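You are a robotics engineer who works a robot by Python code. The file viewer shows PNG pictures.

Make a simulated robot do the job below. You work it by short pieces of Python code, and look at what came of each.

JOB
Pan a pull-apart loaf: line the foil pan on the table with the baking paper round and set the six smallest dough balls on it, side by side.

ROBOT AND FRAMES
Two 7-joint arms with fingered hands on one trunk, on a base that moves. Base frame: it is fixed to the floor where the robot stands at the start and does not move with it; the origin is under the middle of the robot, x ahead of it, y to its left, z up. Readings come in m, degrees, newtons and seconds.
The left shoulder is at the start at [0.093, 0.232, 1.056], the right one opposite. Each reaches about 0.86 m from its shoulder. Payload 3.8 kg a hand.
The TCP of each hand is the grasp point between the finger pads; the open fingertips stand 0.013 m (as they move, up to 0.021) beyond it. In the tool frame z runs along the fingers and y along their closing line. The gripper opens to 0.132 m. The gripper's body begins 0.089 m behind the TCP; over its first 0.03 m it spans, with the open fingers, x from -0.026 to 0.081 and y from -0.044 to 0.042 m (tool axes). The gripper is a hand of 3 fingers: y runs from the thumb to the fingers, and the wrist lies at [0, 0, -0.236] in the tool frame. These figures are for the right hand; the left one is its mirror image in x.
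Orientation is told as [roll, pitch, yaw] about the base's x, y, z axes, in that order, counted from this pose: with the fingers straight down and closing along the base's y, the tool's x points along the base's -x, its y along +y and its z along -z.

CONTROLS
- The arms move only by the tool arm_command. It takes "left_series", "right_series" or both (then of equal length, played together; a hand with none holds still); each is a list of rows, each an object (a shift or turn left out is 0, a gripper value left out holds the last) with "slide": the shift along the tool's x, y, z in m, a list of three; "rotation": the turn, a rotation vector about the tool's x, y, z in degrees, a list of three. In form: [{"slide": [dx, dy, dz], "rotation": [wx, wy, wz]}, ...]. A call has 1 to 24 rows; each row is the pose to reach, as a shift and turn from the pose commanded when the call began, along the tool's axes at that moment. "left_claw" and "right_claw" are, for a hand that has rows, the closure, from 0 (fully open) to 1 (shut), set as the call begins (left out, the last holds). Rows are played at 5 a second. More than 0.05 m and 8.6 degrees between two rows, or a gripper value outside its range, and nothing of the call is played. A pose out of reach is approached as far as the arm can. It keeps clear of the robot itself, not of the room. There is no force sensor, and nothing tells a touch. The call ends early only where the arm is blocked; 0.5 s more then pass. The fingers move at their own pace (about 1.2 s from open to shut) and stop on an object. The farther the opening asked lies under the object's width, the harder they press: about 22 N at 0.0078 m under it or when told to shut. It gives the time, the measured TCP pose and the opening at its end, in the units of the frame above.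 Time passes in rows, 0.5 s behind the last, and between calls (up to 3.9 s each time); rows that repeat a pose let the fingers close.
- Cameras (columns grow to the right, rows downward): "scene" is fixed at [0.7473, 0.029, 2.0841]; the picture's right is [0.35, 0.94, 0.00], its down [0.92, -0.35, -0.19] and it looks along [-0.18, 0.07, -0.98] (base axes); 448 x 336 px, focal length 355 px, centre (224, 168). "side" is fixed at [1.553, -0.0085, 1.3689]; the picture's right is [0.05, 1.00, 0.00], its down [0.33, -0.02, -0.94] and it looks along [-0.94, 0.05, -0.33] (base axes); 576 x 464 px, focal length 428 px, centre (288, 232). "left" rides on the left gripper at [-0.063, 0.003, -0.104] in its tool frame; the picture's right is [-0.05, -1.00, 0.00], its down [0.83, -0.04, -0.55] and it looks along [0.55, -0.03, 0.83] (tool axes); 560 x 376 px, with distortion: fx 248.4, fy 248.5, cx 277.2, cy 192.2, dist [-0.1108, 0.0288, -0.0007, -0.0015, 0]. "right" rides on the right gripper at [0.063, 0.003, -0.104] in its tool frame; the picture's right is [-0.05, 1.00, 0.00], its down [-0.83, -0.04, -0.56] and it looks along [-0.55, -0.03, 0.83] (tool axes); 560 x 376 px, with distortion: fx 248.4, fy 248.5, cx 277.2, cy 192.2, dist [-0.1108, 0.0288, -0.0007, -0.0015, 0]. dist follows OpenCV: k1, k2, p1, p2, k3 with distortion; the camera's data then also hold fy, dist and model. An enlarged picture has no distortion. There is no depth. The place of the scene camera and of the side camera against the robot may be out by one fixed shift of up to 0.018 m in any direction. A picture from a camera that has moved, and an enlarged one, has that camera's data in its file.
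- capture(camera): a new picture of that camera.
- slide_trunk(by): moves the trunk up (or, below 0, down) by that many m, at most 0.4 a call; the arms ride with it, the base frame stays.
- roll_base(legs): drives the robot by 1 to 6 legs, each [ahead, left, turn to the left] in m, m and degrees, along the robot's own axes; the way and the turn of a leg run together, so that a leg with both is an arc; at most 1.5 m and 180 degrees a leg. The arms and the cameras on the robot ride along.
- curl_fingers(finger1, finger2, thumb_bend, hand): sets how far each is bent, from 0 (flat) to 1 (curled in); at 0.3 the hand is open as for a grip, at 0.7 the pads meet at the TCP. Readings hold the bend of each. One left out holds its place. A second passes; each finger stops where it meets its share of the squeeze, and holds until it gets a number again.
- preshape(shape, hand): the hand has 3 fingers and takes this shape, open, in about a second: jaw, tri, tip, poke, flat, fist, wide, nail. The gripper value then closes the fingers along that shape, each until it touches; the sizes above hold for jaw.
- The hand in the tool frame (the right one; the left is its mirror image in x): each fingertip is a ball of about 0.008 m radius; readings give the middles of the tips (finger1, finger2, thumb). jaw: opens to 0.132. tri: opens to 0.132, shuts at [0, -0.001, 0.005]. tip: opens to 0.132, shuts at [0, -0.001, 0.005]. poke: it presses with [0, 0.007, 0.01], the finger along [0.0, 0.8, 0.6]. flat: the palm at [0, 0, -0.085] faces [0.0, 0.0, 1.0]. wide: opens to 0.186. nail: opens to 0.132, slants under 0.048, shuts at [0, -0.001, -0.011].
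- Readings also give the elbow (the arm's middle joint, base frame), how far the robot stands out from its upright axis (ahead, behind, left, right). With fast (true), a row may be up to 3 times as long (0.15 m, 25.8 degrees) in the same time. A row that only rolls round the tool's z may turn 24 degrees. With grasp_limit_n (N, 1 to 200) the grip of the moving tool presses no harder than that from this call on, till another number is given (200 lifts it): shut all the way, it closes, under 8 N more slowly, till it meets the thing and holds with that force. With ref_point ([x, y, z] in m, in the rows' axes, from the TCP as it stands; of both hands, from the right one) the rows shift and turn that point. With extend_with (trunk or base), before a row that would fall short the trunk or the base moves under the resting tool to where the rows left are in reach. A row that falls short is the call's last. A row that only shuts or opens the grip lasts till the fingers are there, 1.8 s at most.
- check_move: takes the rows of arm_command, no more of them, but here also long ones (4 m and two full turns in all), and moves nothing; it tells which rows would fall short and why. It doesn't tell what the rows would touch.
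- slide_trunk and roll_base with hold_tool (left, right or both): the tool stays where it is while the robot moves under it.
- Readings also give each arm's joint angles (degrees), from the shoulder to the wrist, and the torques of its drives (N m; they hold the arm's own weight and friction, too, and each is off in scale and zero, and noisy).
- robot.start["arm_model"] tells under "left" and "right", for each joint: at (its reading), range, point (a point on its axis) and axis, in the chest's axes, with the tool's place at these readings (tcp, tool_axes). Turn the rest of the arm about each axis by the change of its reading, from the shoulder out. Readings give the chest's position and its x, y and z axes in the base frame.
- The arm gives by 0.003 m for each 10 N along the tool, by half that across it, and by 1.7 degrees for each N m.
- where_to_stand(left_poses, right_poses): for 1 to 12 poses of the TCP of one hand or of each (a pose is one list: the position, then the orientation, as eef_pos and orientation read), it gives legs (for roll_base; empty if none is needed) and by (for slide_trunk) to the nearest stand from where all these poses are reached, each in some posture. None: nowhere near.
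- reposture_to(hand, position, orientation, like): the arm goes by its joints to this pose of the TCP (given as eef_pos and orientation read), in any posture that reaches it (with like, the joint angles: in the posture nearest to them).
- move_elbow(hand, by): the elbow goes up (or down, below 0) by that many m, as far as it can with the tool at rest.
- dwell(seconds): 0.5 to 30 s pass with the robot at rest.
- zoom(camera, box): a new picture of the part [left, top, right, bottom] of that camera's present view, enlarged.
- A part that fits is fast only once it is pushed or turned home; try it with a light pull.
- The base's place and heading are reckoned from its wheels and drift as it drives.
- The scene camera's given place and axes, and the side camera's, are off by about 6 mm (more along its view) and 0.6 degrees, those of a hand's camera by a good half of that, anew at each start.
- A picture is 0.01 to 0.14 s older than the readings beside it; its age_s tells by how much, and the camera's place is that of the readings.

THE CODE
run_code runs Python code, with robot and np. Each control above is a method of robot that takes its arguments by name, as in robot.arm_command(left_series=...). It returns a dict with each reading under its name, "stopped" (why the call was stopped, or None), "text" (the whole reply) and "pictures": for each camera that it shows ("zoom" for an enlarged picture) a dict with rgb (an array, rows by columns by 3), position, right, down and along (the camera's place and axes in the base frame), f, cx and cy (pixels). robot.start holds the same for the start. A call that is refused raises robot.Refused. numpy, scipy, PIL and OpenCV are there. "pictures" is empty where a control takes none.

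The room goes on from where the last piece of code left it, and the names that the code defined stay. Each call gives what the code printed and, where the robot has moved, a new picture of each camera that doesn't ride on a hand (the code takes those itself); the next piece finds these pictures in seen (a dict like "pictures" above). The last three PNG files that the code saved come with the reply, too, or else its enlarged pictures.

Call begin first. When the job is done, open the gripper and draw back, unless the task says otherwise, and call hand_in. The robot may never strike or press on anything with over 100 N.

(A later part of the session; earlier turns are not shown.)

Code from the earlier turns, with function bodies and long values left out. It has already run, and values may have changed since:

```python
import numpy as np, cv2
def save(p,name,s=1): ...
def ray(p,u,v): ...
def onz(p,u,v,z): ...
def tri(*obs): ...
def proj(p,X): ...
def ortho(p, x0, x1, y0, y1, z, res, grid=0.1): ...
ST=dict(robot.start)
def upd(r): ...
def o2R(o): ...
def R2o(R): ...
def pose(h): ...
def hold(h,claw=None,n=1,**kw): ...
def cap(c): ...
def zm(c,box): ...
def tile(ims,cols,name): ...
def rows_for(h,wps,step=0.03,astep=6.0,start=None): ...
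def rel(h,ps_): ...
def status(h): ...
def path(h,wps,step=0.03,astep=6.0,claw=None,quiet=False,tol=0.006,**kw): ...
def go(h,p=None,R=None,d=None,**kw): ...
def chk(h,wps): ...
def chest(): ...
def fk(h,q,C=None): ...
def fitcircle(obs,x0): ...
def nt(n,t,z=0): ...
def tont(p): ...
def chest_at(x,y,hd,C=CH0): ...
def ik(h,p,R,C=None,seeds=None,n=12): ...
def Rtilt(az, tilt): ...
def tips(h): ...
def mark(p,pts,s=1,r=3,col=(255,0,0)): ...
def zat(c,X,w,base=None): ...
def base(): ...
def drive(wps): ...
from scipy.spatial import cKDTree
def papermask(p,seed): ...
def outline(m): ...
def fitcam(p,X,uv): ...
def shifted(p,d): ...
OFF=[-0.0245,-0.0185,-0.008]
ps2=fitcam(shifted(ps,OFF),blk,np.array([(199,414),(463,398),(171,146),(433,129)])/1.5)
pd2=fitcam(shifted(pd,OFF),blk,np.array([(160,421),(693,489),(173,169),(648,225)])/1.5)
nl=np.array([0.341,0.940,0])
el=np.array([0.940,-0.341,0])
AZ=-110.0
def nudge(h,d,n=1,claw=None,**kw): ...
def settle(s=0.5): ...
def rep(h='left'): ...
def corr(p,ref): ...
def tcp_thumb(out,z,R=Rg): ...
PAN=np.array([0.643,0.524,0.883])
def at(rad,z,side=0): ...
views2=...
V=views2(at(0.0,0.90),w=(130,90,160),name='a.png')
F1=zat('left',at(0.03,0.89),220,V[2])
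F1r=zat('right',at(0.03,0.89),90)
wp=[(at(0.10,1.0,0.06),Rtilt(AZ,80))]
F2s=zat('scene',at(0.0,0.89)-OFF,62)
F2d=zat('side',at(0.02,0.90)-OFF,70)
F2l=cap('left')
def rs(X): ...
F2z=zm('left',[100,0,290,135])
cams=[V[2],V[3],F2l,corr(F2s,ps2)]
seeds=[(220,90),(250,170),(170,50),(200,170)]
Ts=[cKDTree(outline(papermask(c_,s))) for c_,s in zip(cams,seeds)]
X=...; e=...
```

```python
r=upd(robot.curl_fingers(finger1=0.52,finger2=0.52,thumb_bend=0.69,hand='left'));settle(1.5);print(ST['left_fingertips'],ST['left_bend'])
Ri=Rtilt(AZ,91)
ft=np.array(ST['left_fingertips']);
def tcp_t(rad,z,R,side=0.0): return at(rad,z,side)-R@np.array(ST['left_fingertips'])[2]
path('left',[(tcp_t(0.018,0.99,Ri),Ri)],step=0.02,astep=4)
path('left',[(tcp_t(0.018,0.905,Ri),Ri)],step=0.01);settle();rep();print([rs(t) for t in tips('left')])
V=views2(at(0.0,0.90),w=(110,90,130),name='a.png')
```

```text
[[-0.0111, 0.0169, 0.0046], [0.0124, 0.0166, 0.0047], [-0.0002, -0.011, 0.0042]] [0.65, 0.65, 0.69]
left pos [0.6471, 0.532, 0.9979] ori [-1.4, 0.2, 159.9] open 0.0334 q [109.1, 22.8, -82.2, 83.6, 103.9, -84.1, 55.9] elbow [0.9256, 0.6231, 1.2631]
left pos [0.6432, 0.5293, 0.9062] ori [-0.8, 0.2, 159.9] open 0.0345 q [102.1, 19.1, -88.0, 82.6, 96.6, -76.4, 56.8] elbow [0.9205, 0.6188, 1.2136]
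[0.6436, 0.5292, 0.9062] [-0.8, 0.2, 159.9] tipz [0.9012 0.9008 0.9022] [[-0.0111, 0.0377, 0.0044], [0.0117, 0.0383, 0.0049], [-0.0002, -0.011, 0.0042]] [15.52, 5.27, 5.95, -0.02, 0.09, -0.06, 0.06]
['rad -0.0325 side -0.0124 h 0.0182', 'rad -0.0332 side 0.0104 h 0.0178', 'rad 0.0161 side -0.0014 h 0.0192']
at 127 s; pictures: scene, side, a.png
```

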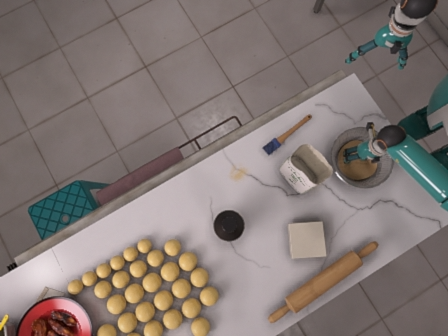

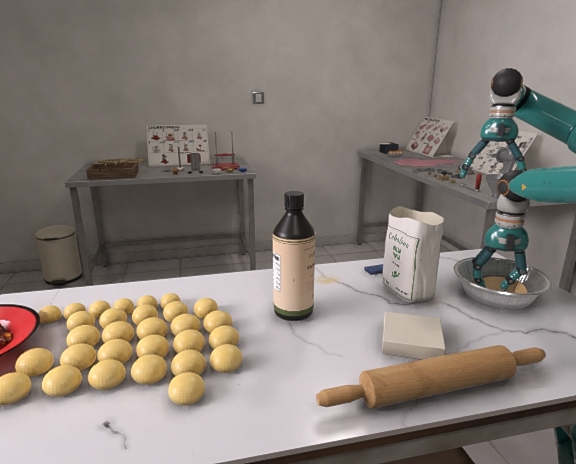

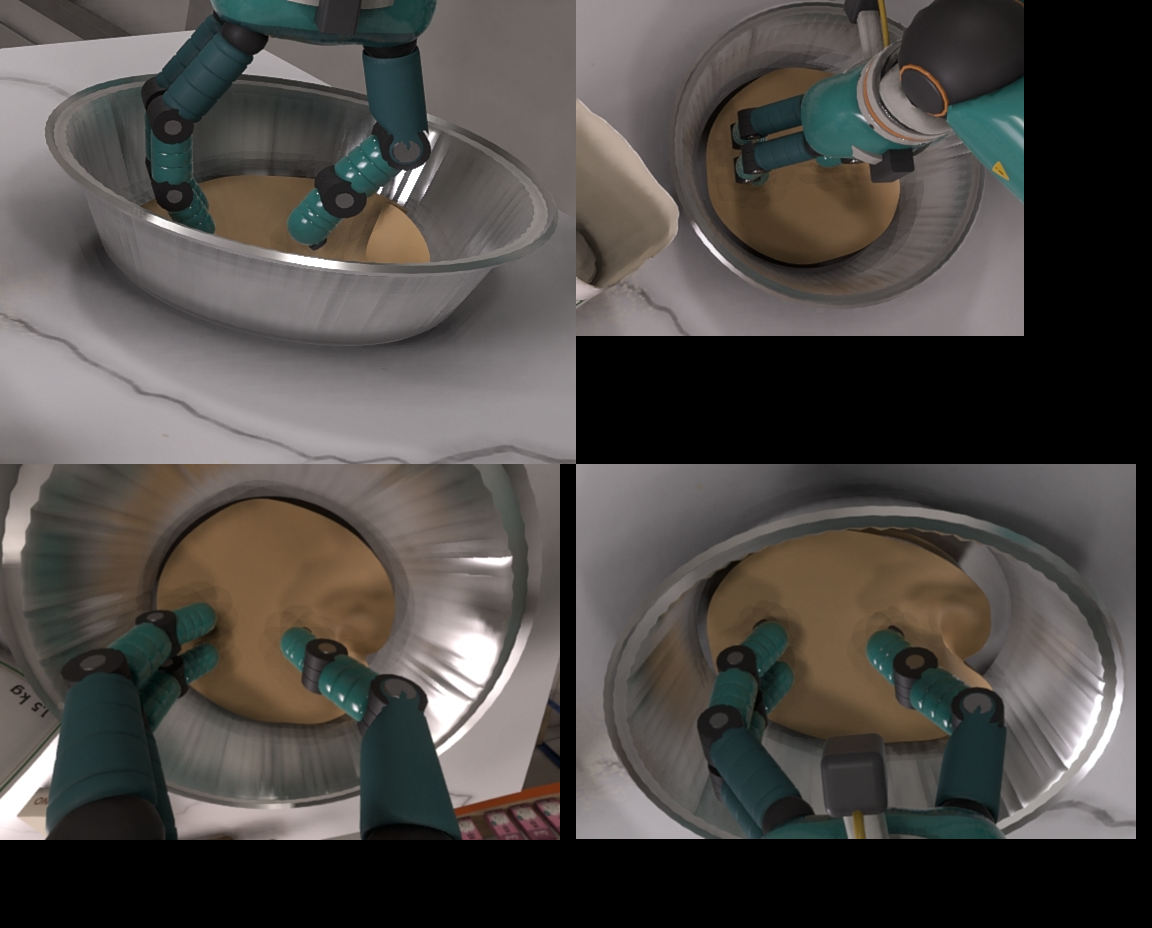

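```python
nudge('left',[0,0,-0.005],n=2);rep()
t0=np.array(ST['left_joint torques'])
for i in range(9):
    nudge('left',[0,0,-0.001]);rep()
    tq=np.array(ST['left_joint torques'])
    if tq[0]<t0[0]-1.0 and tq[2]<t0[2]-0.3: break
print([rs(t) for t in tips('left')])
V=views2(at(0.0,0.90),w=(110,90,130),name='a.png')
```

```text
[0.6452, 0.528, 0.9013] [-0.8, 0.3, 159.9] tipz [0.8963 0.8959 0.8973] [[-0.0111, 0.0377, 0.0044], [0.0117, 0.0383, 0.0049], [-0.0002, -0.011, 0.0042]] [15.46, 4.58, 5.88, -0.16, 0.01, 0.01, 0.02]
[0.6451, 0.5281, 0.9013] [-0.8, 0.3, 159.9] tipz [0.8963 0.8959 0.8973] [[-0.0111, 0.0377, 0.0044], [0.0117, 0.0383, 0.0049], [-0.0002, -0.011, 0.0042]] [15.46, 4.96, 5.97, 0.04, 0.08, -0.03, 0.03]
[0.6446, 0.5287, 0.8996] [-0.8, 0.3, 159.9] tipz [0.8946 0.8942 0.8956] [[-0.0111, 0.0377, 0.0044], [0.0117, 0.0383, 0.0049], [-0.0002, -0.011, 0.0042]] [14.99, 4.49, 5.82, -0.15, 0.04, 0.02, 0.06]
[0.6456, 0.5292, 0.8995] [-0.7, 0.2, 159.9] tipz [0.8946 0.8942 0.8954] [[-0.0111, 0.0377, 0.0044], [0.0117, 0.0383, 0.0049], [-0.0002, -0.011, 0.0042]] [15.06, 4.5, 5.6, -0.03, 0.06, -0.03, 0.08]
[0.6455, 0.5291, 0.8994] [-0.7, 0.2, 159.9] tipz [0.8945 0.8941 0.8953] [[-0.0111, 0.0377, 0.0044], [0.0117, 0.0383, 0.0049], [-0.0002, -0.011, 0.0042]] [14.07, 4.13, 5.13, -0.21, 0.08, 0.03, 0.04]
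['rad -0.0320 side -0.0106 h 0.0115', 'rad -0.0326 side 0.0122 h 0.0111', 'rad 0.0167 side 0.0005 h 0.0123']
at 129 s; pictures: scene, side, a.png
```

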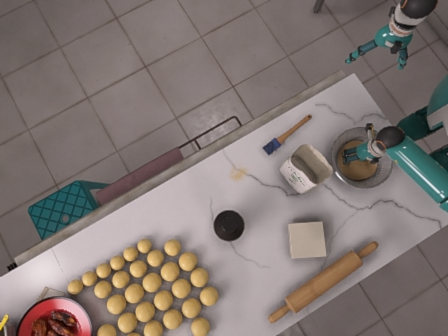

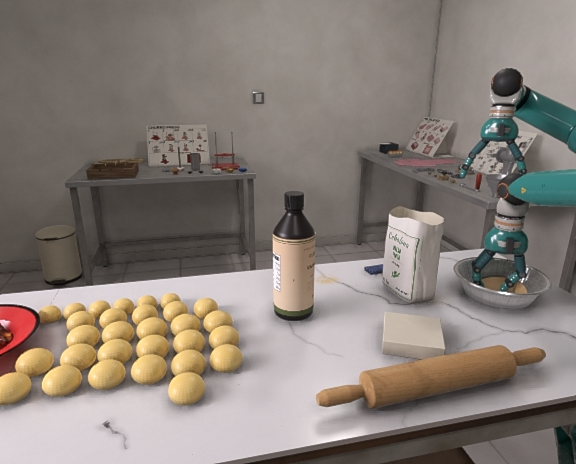

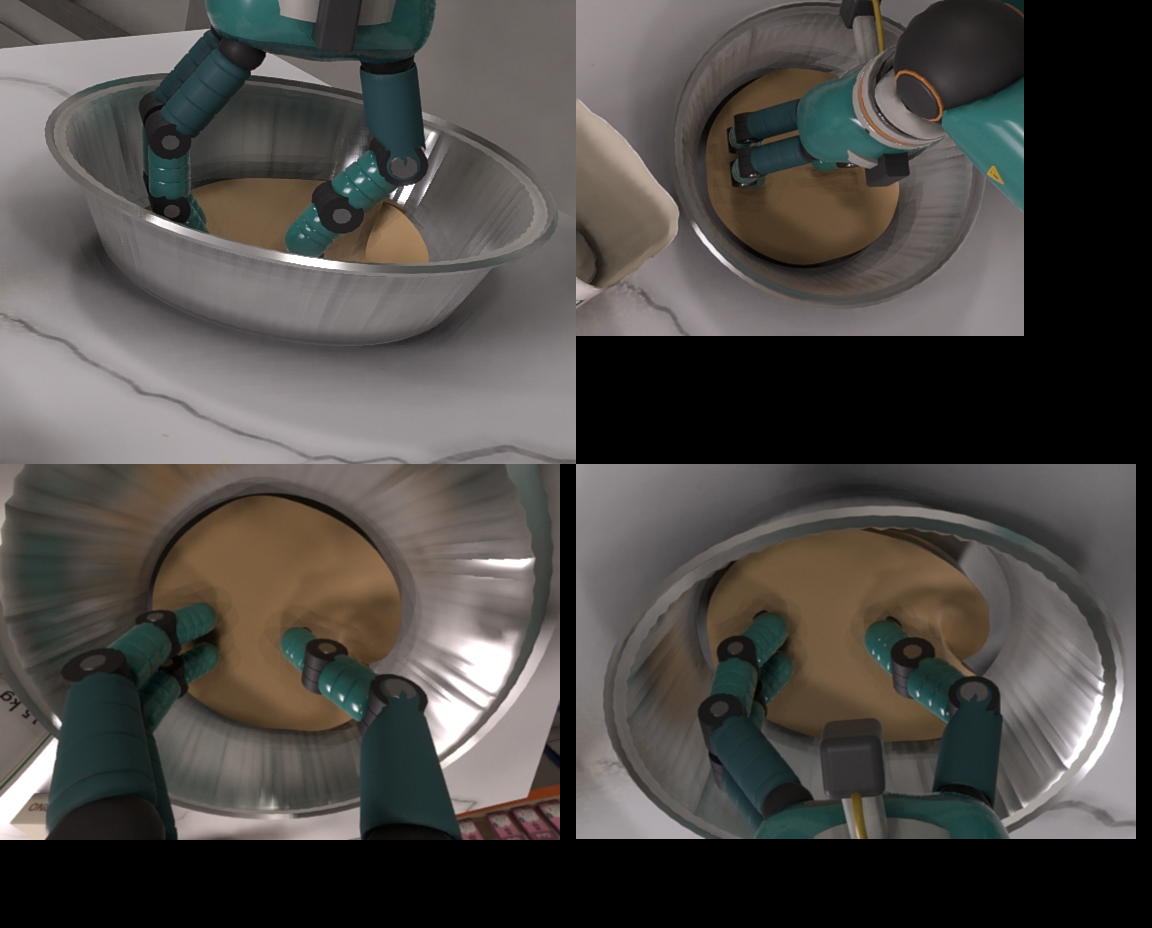

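```python
ims=[]
for tb in (0.62,0.55):
    upd(robot.curl_fingers(thumb_bend=tb,hand='left'));settle(1.0);rep();print(ST['left_bend'],rs(tips('left')[2]))
    ims+= [cap('left'),zat('right',at(0.02,0.89),100),zat('side',at(0.02,0.90)-OFF,90)]
tile(ims,3,'a.png')
```

```text
[0.6456, 0.5292, 0.8993] [-0.6, 0.2, 159.9] tipz [0.8945 0.894  0.895 ] [[-0.0111, 0.0377, 0.0044], [0.0117, 0.0383, 0.0049], [0.0001, -0.0222, 0.0045]] [14.24, 4.35, 5.08, 0.08, 0.18, -0.09, 0.06]
[0.52, 0.52, 0.62] rad 0.0280 side 0.0008 h 0.0120
[0.6456, 0.5293, 0.8993] [-0.6, 0.2, 159.9] tipz [0.8945 0.894  0.8958] [[-0.0111, 0.0377, 0.0044], [0.0117, 0.0383, 0.0049], [-0.0001, -0.0328, 0.0038]] [14.6, 4.63, 5.26, 0.04, 0.17, -0.08, 0.04]
[0.52, 0.52, 0.55] rad 0.0387 side 0.0006 h 0.0128
at 133 s; pictures: scene, side, a.png
```

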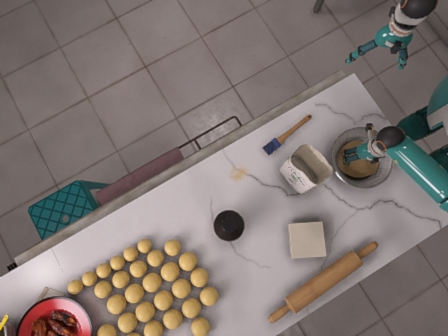

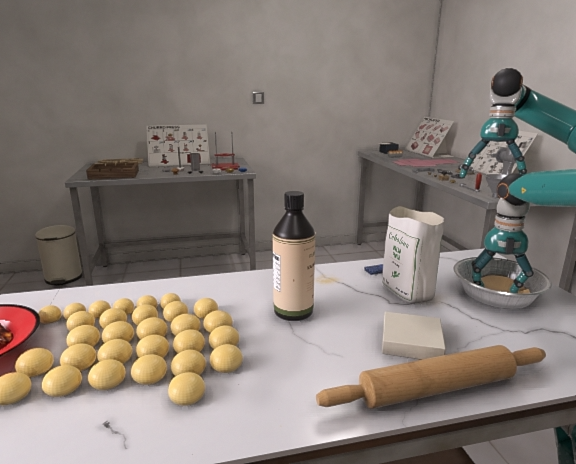

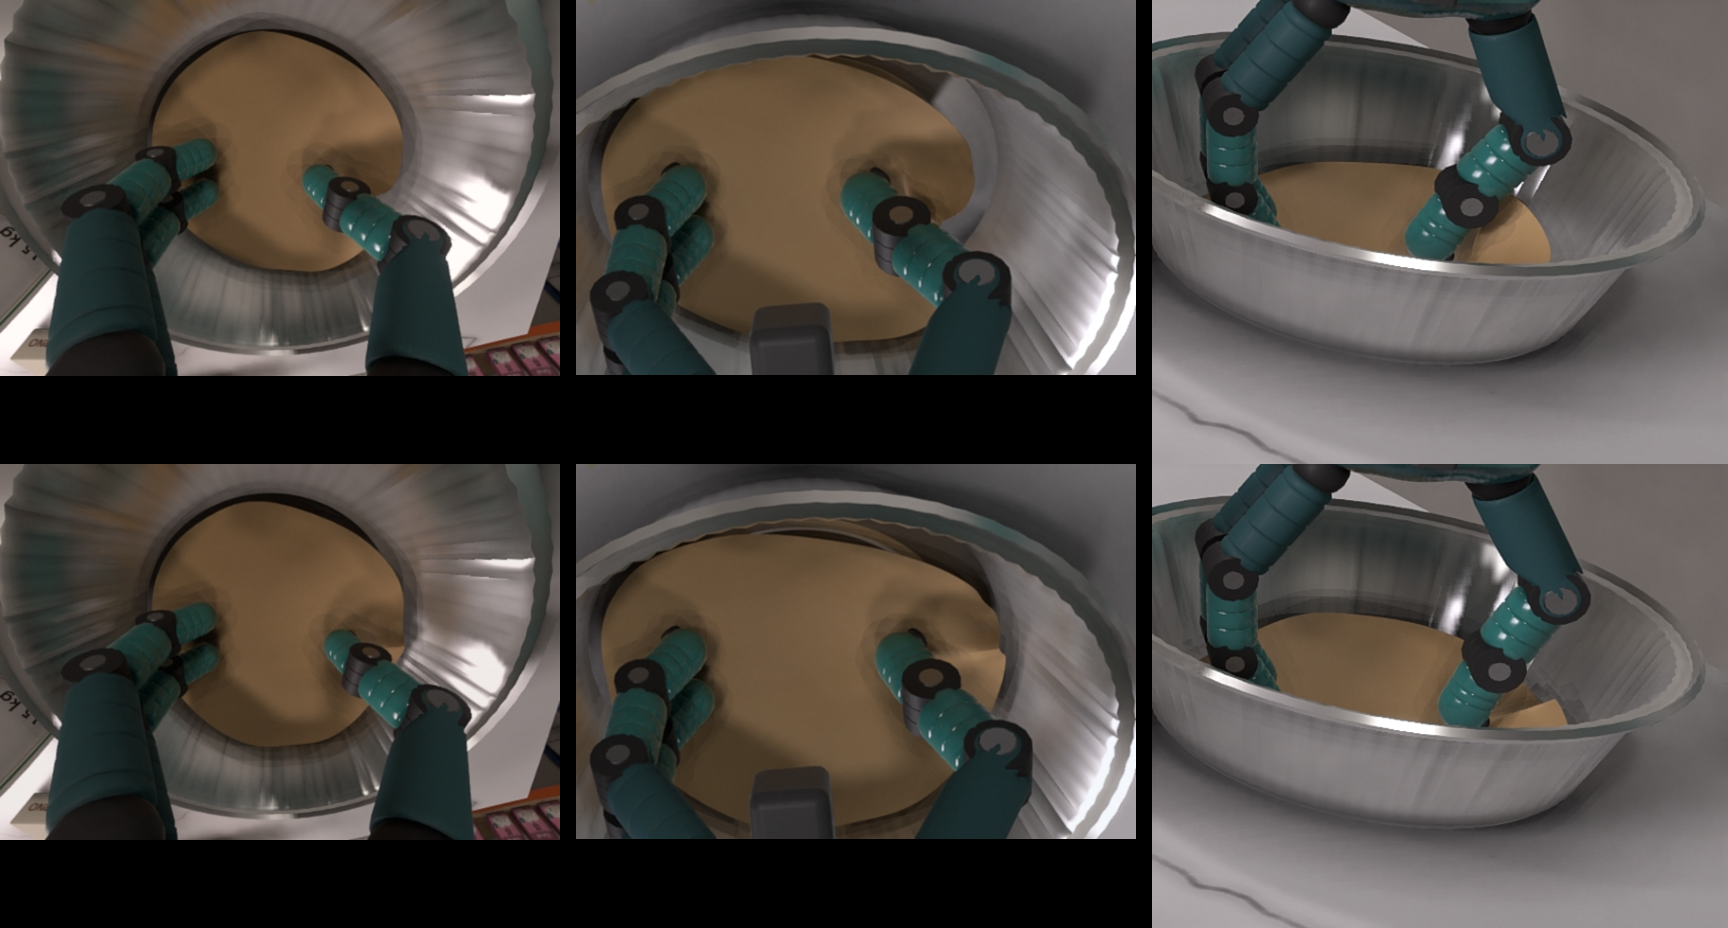

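```python
ims=[]
for tb in (0.49,0.44):
    upd(robot.curl_fingers(thumb_bend=tb,hand='left'));settle(1.0);rep();print(ST['left_bend'],rs(tips('left')[2]))
    ims+= [cap('left'),zat('right',at(0.02,0.89),100),zat('side',at(0.02,0.90)-OFF,90)]
tile(ims,3,'a.png')
```

```text
[0.6456, 0.5293, 0.8993] [-0.6, 0.2, 159.9] tipz [0.8945 0.894  0.8955] [[-0.0111, 0.0377, 0.0044], [0.0117, 0.0383, 0.0049], [0.0004, -0.0431, 0.0043]] [14.38, 4.34, 5.3, -0.03, 0.16, -0.09, 0.06]
[0.52, 0.52, 0.5] rad 0.0490 side 0.0012 h 0.0125
[0.6456, 0.5292, 0.8992] [-0.6, 0.2, 159.9] tipz [0.8944 0.8939 0.8959] [[-0.0111, 0.0377, 0.0044], [0.0117, 0.0383, 0.0049], [-0.0004, -0.0519, 0.0038]] [14.45, 4.33, 5.32, -0.01, 0.13, -0.1, 0.05]
[0.52, 0.52, 0.45] rad 0.0577 side 0.0004 h 0.0129
at 137 s; pictures: scene, side, a.png
```

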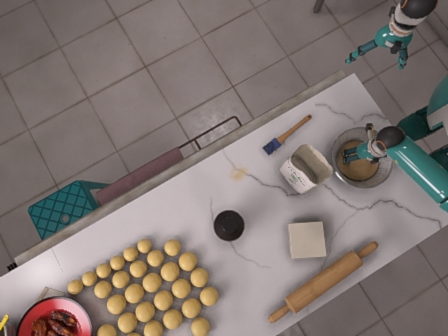

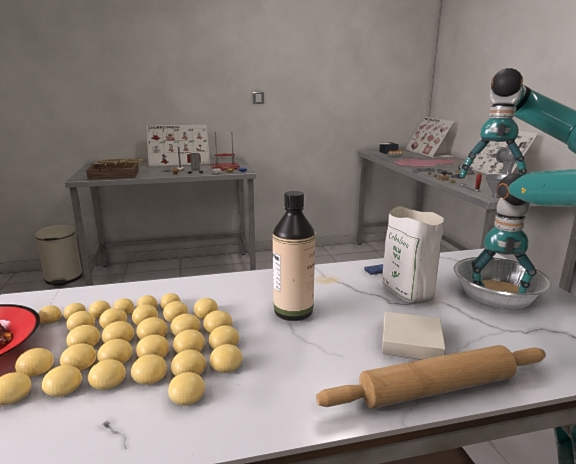

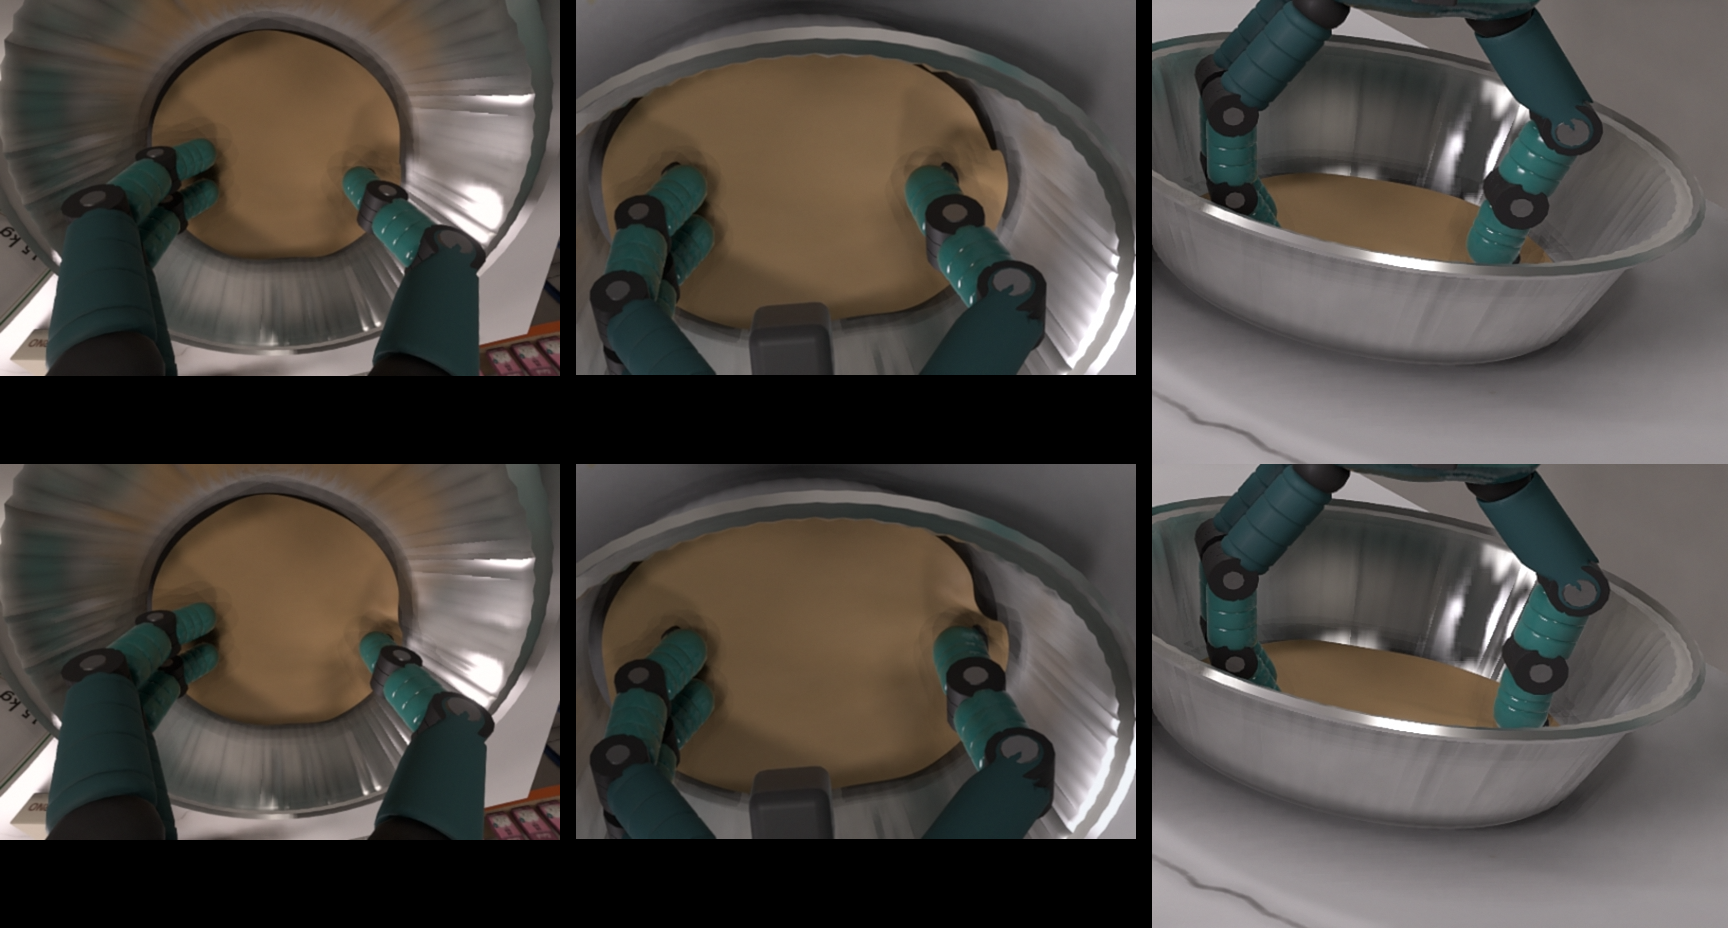

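```python
settle(3.0)
nudge('left',[0,0,0.02]-nl*0.002,n=5)
nudge('left',[0,0,0.06],n=5);settle(1.0);rep()
G1=cap('left');G1z=zat('left',at(0.0,0.885),220,G1);G1r=zat('right',at(0.0,0.885),110)
path('left',[(at(0.10,0.99,0.05),Rtilt(AZ,80))],step=0.02,astep=4);settle()
G2=cap('left');G2s=zat('scene',at(0.0,0.89)-OFF,62);G2d=zat('side',at(0.0,0.90)-OFF,90);G2z=zm('left',[100,0,300,150])
tile([G1z,G1r,G2z,G2s,G2d],3,'a.png')
```

```text
[0.6443, 0.5268, 0.9758] [-0.8, 0.3, 159.9] tipz [0.9708 0.9704 0.9727] [[-0.0111, 0.0377, 0.0044], [0.0117, 0.0383, 0.0049], [-0.0004, -0.0519, 0.0038]] [15.05, 5.08, 5.84, -0.74, 0.08, -0.06, 0.08]
left pos [0.7251, 0.6004, 0.9916] ori [10.0, -0.2, 160.4] open 0.0752 q [108.0, 43.0, -83.8, 121.5, 90.7, -74.5, 76.0] elbow [1.0333, 0.6515, 1.2852]
at 146 s; pictures: scene, side, a.png
```

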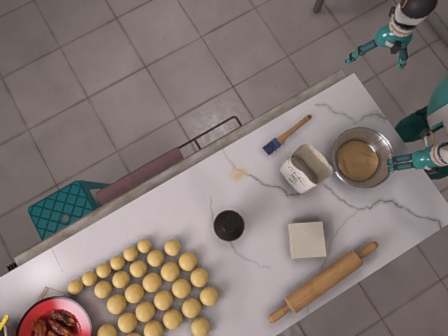

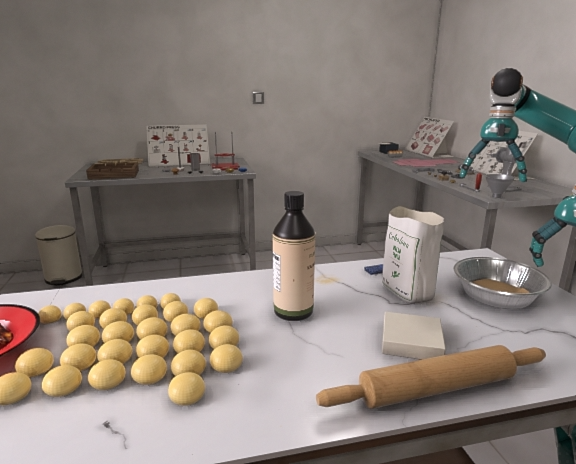

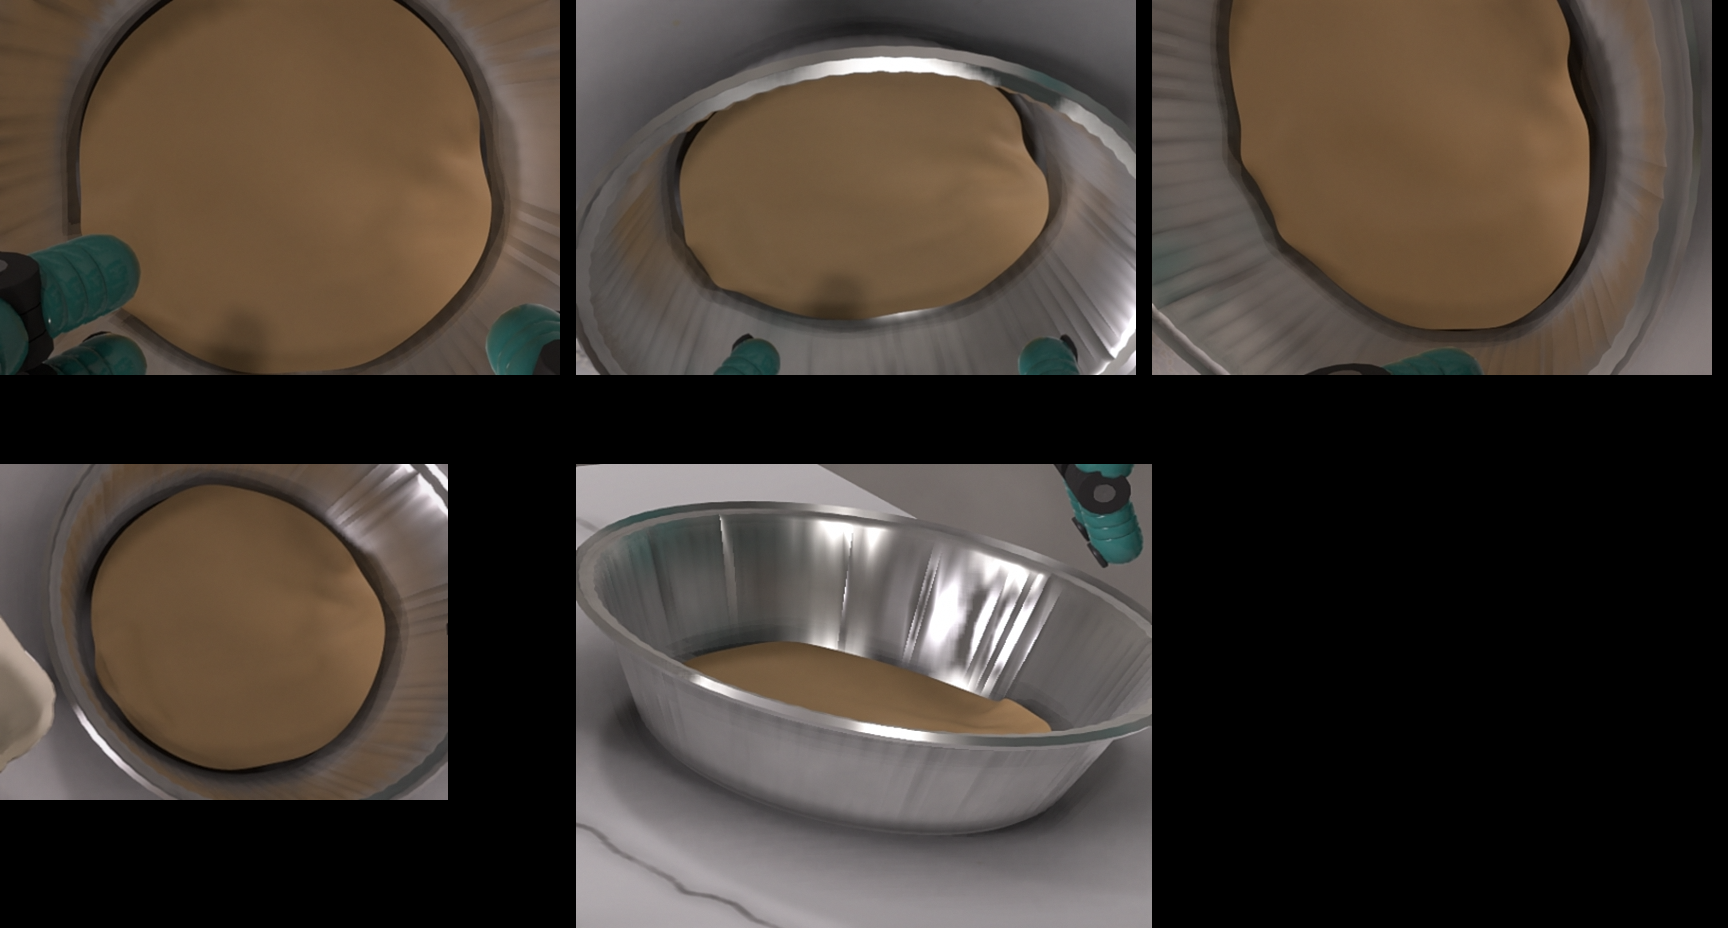

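```python
cams=[G1,G1r,G2,corr(G2s,ps2),corr(G2d,pd2)]
def seedof(c_): return np.clip(proj(c_,PAN+el*0.02+[0,0,0.003])[0],3,370)
Ts=[cKDTree(outline(papermask(c_,seedof(c_)))) for c_ in cams[:3]]
E=[]
for th in range(-180,180,15):
    dv=nl*np.cos(np.radians(th))+el*np.sin(np.radians(th));best=None
    for r_ in np.arange(0.055,0.078,0.0005):
        zs=np.arange(0.878,0.905,0.0005);X=np.array([[*(PAN+dv*r_)[:2],z] for z in zs])
        e=0
        for k in (0,1,2): e=e+np.minimum(Ts[k].query(proj(cams[k],X))[0]*np.linalg.norm(cams[k]['position']-PAN)/cams[k]['f'],0.004)**2
        i=e.argmin()
        if best is None or e[i]<best[0]:best=(e[i],r_,X[i])
    print(th,'r %.4f'%best[1],'h %.4f'%(best[2][2]-PAN[2]),'err %.4f'%np.sqrt(best[0]))
im=mark(G1,[PAN+[0.101*np.cos(a),0.101*np.sin(a),0.054] for a in np.linspace(0,6.28,60)],2,r=2)
im=mark((G1,im),[PAN+[0.069*np.cos(a),0.069*np.sin(a),0.0] for a in np.linspace(0,6.28,60)],2,r=2,col=(0,255,0));im.save('a.png')
```

```text
-180 r 0.0650 h -0.0000 err 0.0016
-165 r 0.0635 h 0.0010 err 0.0013
-150 r 0.0620 h 0.0025 err 0.0013
-135 r 0.0620 h 0.0060 err 0.0040
-120 r 0.0615 h 0.0115 err 0.0040
-105 r 0.0630 h 0.0170 err 0.0040
-90 r 0.0640 h 0.0200 err 0.0040
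-75 r 0.0630 h 0.0175 err 0.0040
-60 r 0.0635 h 0.0135 err 0.0040
-45 r 0.0645 h 0.0070 err 0.0040
-30 r 0.0650 h 0.0090 err 0.0006
-15 r 0.0635 h 0.0080 err 0.0020
0 r 0.0685 h 0.0115 err 0.0013
15 r 0.0705 h 0.0085 err 0.0007
30 r 0.0725 h 0.0040 err 0.0006
45 r 0.0725 h 0.0030 err 0.0007
60 r 0.0730 h 0.0035 err 0.0006
75 r 0.0705 h 0.0020 err 0.0006
90 r 0.0705 h 0.0020 err 0.0003
105 r 0.0595 h 0.0045 err 0.0040
120 r 0.0675 h 0.0045 err 0.0009
135 r 0.0655 h 0.0060 err 0.0014
150 r 0.0550 h 0.0180 err 0.0032
165 r 0.0690 h -0.0025 err 0.0015
at 146 s; pictures: a.png
```

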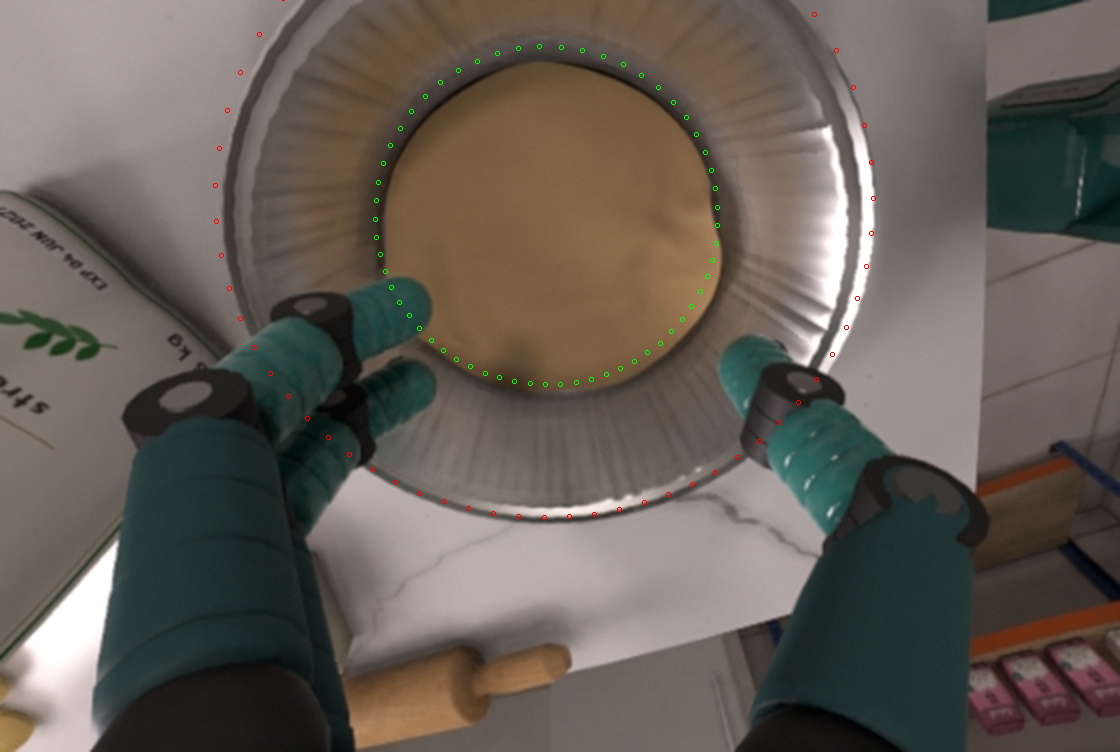

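```python
sdp=corr(G2d,pd2)
im=mark(sdp,[PAN+[0.101*np.cos(a),0.101*np.sin(a),0.054] for a in np.linspace(0,6.28,60)],2,r=2)
o=outline(papermask(G1,seedof(G1)))[::12]
for h_,col in ((0.002,(0,255,0)),(0.012,(0,0,255))):
    im=mark((sdp,im),[onz(G1,u,v,PAN[2]+h_) for u,v in o],2,r=2,col=col)
im.save('a.png')
```

```text
at 146 s; pictures: a.png
```

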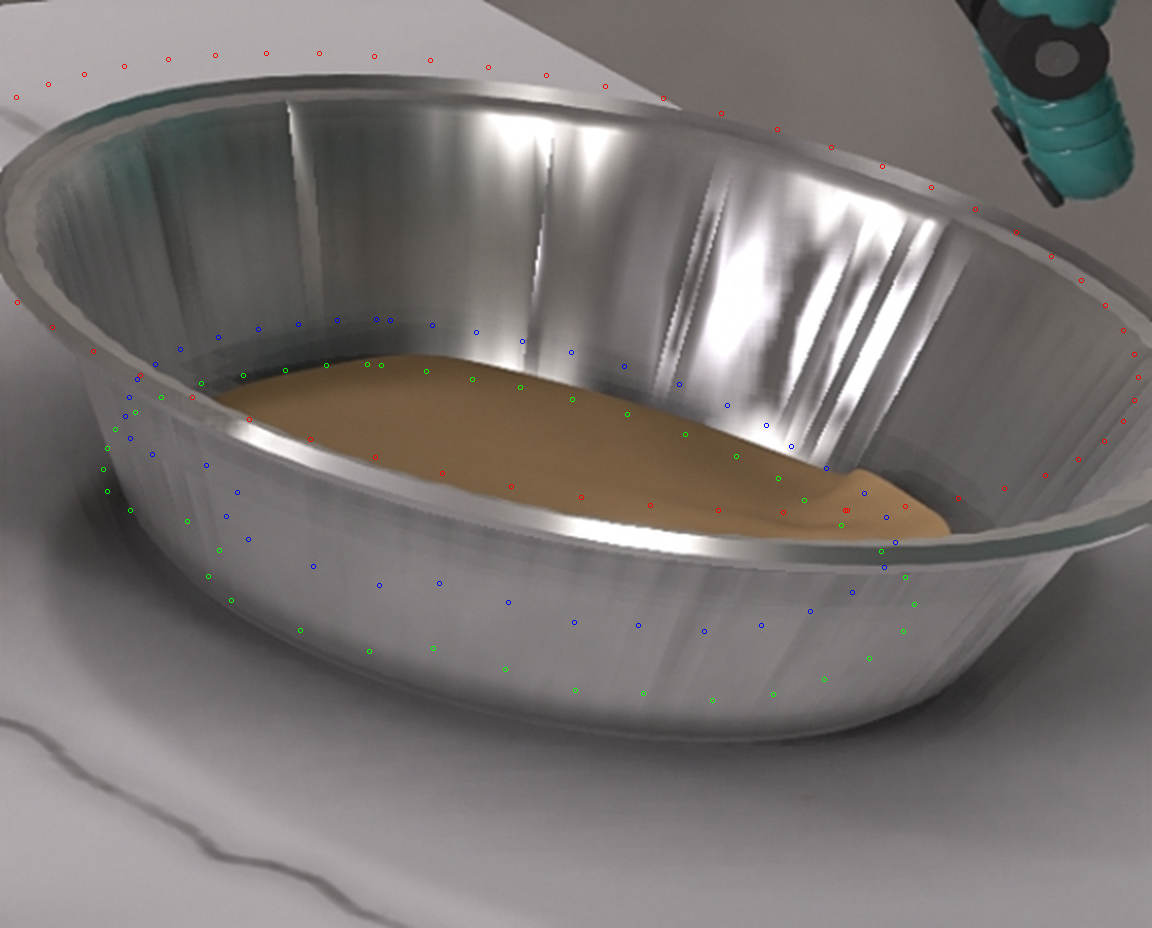

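```python
def body(a,l,z):
    x,y,hd=base();c,s=np.cos(np.radians(hd)),np.sin(np.radians(hd));return np.array([x+c*a-s*l,y+s*a+c*l,z])
hd=base()[2]
path('left',[(pose('left')[0]+[0.03,0.0,0.10],None),(body(0.38,0.25,1.22),Rtilt(hd-17,65))],claw=0.3)
path('right',[(body(0.36,-0.22,1.22),o2R([0,-10,hd]))])
r=drive([(0.82,0.93,None),(0.30,0.93,9.9),(0.12,0.60,None)]);print(r['stopped'])
```

```text
left pos [0.9724, 0.5957, 1.2187] ori [25.1, 0.0, 168.6] open 0.0898 q [114.1, 94.2, -65.4, 123.3, 111.2, -87.5, 41.8] elbow [1.2086, 0.8732, 1.3325]
right pos [0.502, 0.5646, 1.2195] ori [-0.1, -9.9, -84.2] open 0.1315 q [119.8, 80.8, -69.3, 114.7, 118.1, -101.6, -25.2] elbow [0.2362, 0.7099, 1.3545]
base [-0.0161  0.611   8.4   ] [0.089 0.605] t 164.9
None
at 165 s; pictures: scene, side
```

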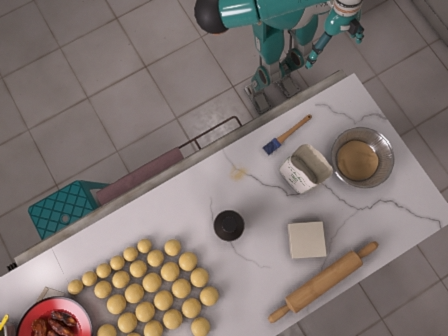

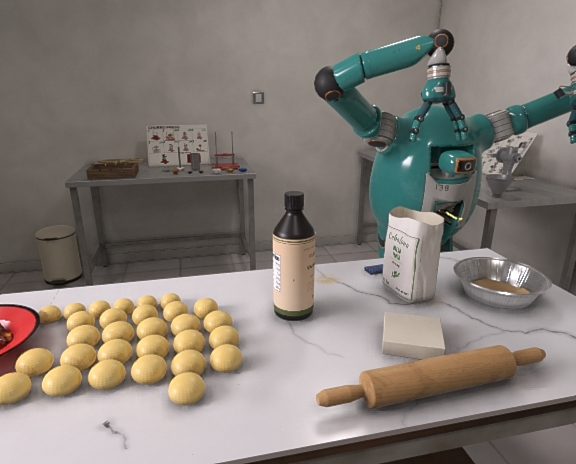

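```python
ZT=0.881
H1=cap('right')
im=mark(H1,[[0.3682,0.667,ZT],[0.4627,0.4508,ZT+.005],[0.661,0.539,ZT],[0.562,0.144,ZT]],2,r=5);im.save('a.png')
```

```text
at 165 s; pictures: a.png
```

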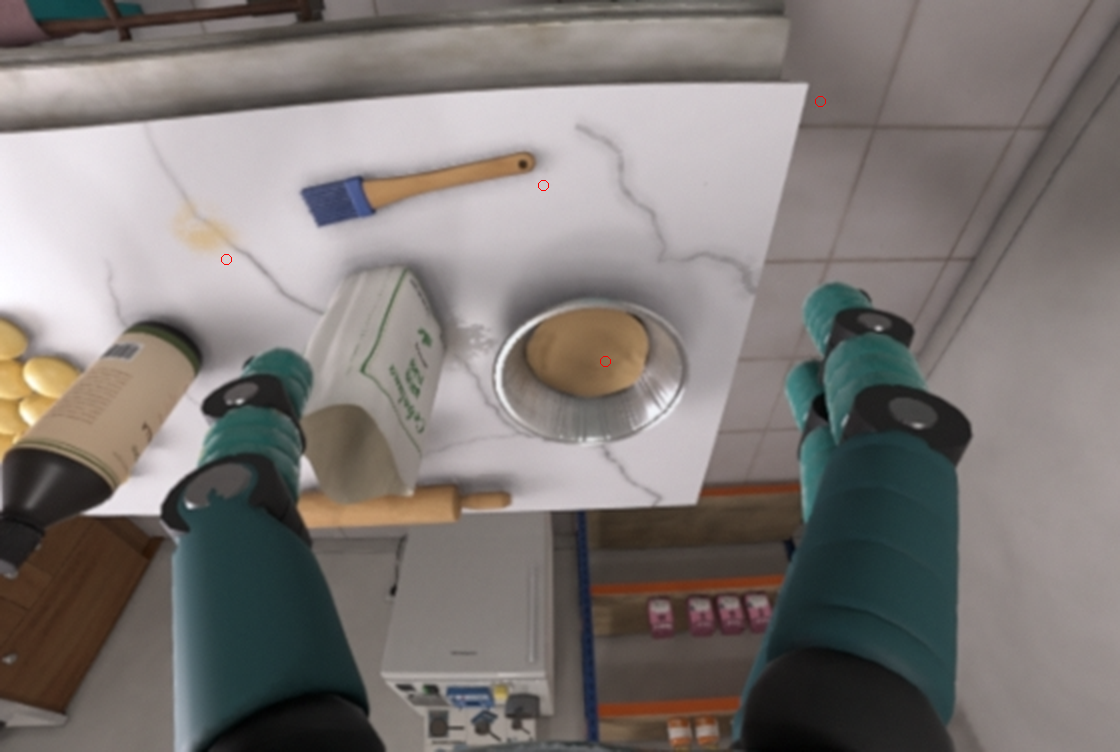

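```python
print(onz(H1,808/2,83/2,ZT),tont(onz(H1,808/2,83/2,ZT)),tont(onz(H1,0,132/2,ZT)))
r=drive([(0.10,-0.19,None)]);print(r['stopped'])
H2=cap('right');save(H2,'a.png',2)
```

```text
[0.35660598 0.65107176 0.881     ] [0.463 0.58 ] [ 0.441 -0.091]
base [ 0.1389 -0.171   9.    ] [ 0.107 -0.192] t 172.6
None
at 173 s; pictures: scene, side, a.png
```

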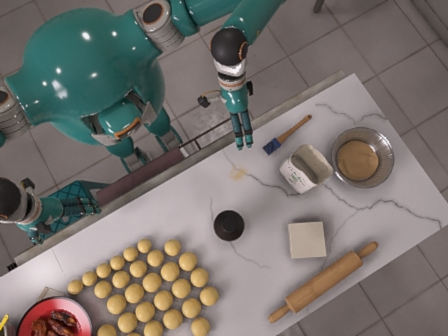

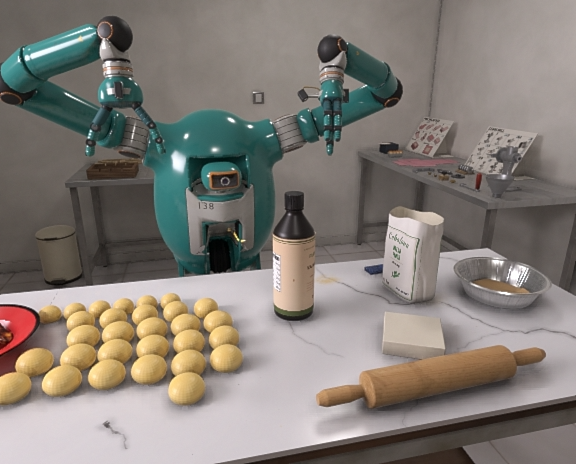

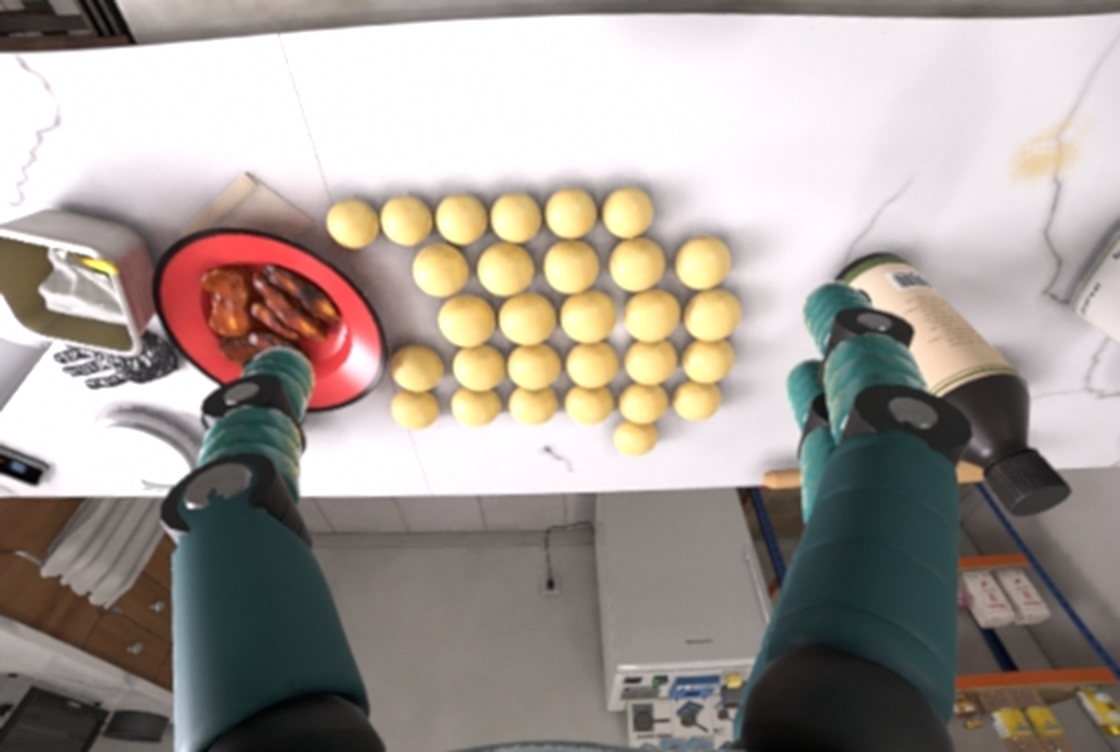

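```python
hd=base()[2]
wp=[(nt(0.64,-0.43,1.13),o2R([0,5,9.9]))]
c=chk('right',wp)
path('right',wp);settle()
J1=cap('right')
J1z=zm('right',[130,0,430,201])
save(J1,'a.png',2);save(J1z,'b.png',2)
```

```text
every row is in reach
right fingertips at the last pose, as now bent (base frame): [[0.679, -0.243, 1.126], [0.703, -0.239, 1.124], [0.717, -0.387, 1.126]]
right pos [0.7027, -0.3154, 1.1321] ori [0.0, 5.0, 9.7] open 0.1315 q [108.0, 55.3, -78.1, 65.9, 107.9, -105.0, -55.2] elbow [0.4932, -0.4922, 1.3025]
at 175 s; pictures: scene, side, a.png, b.png
```

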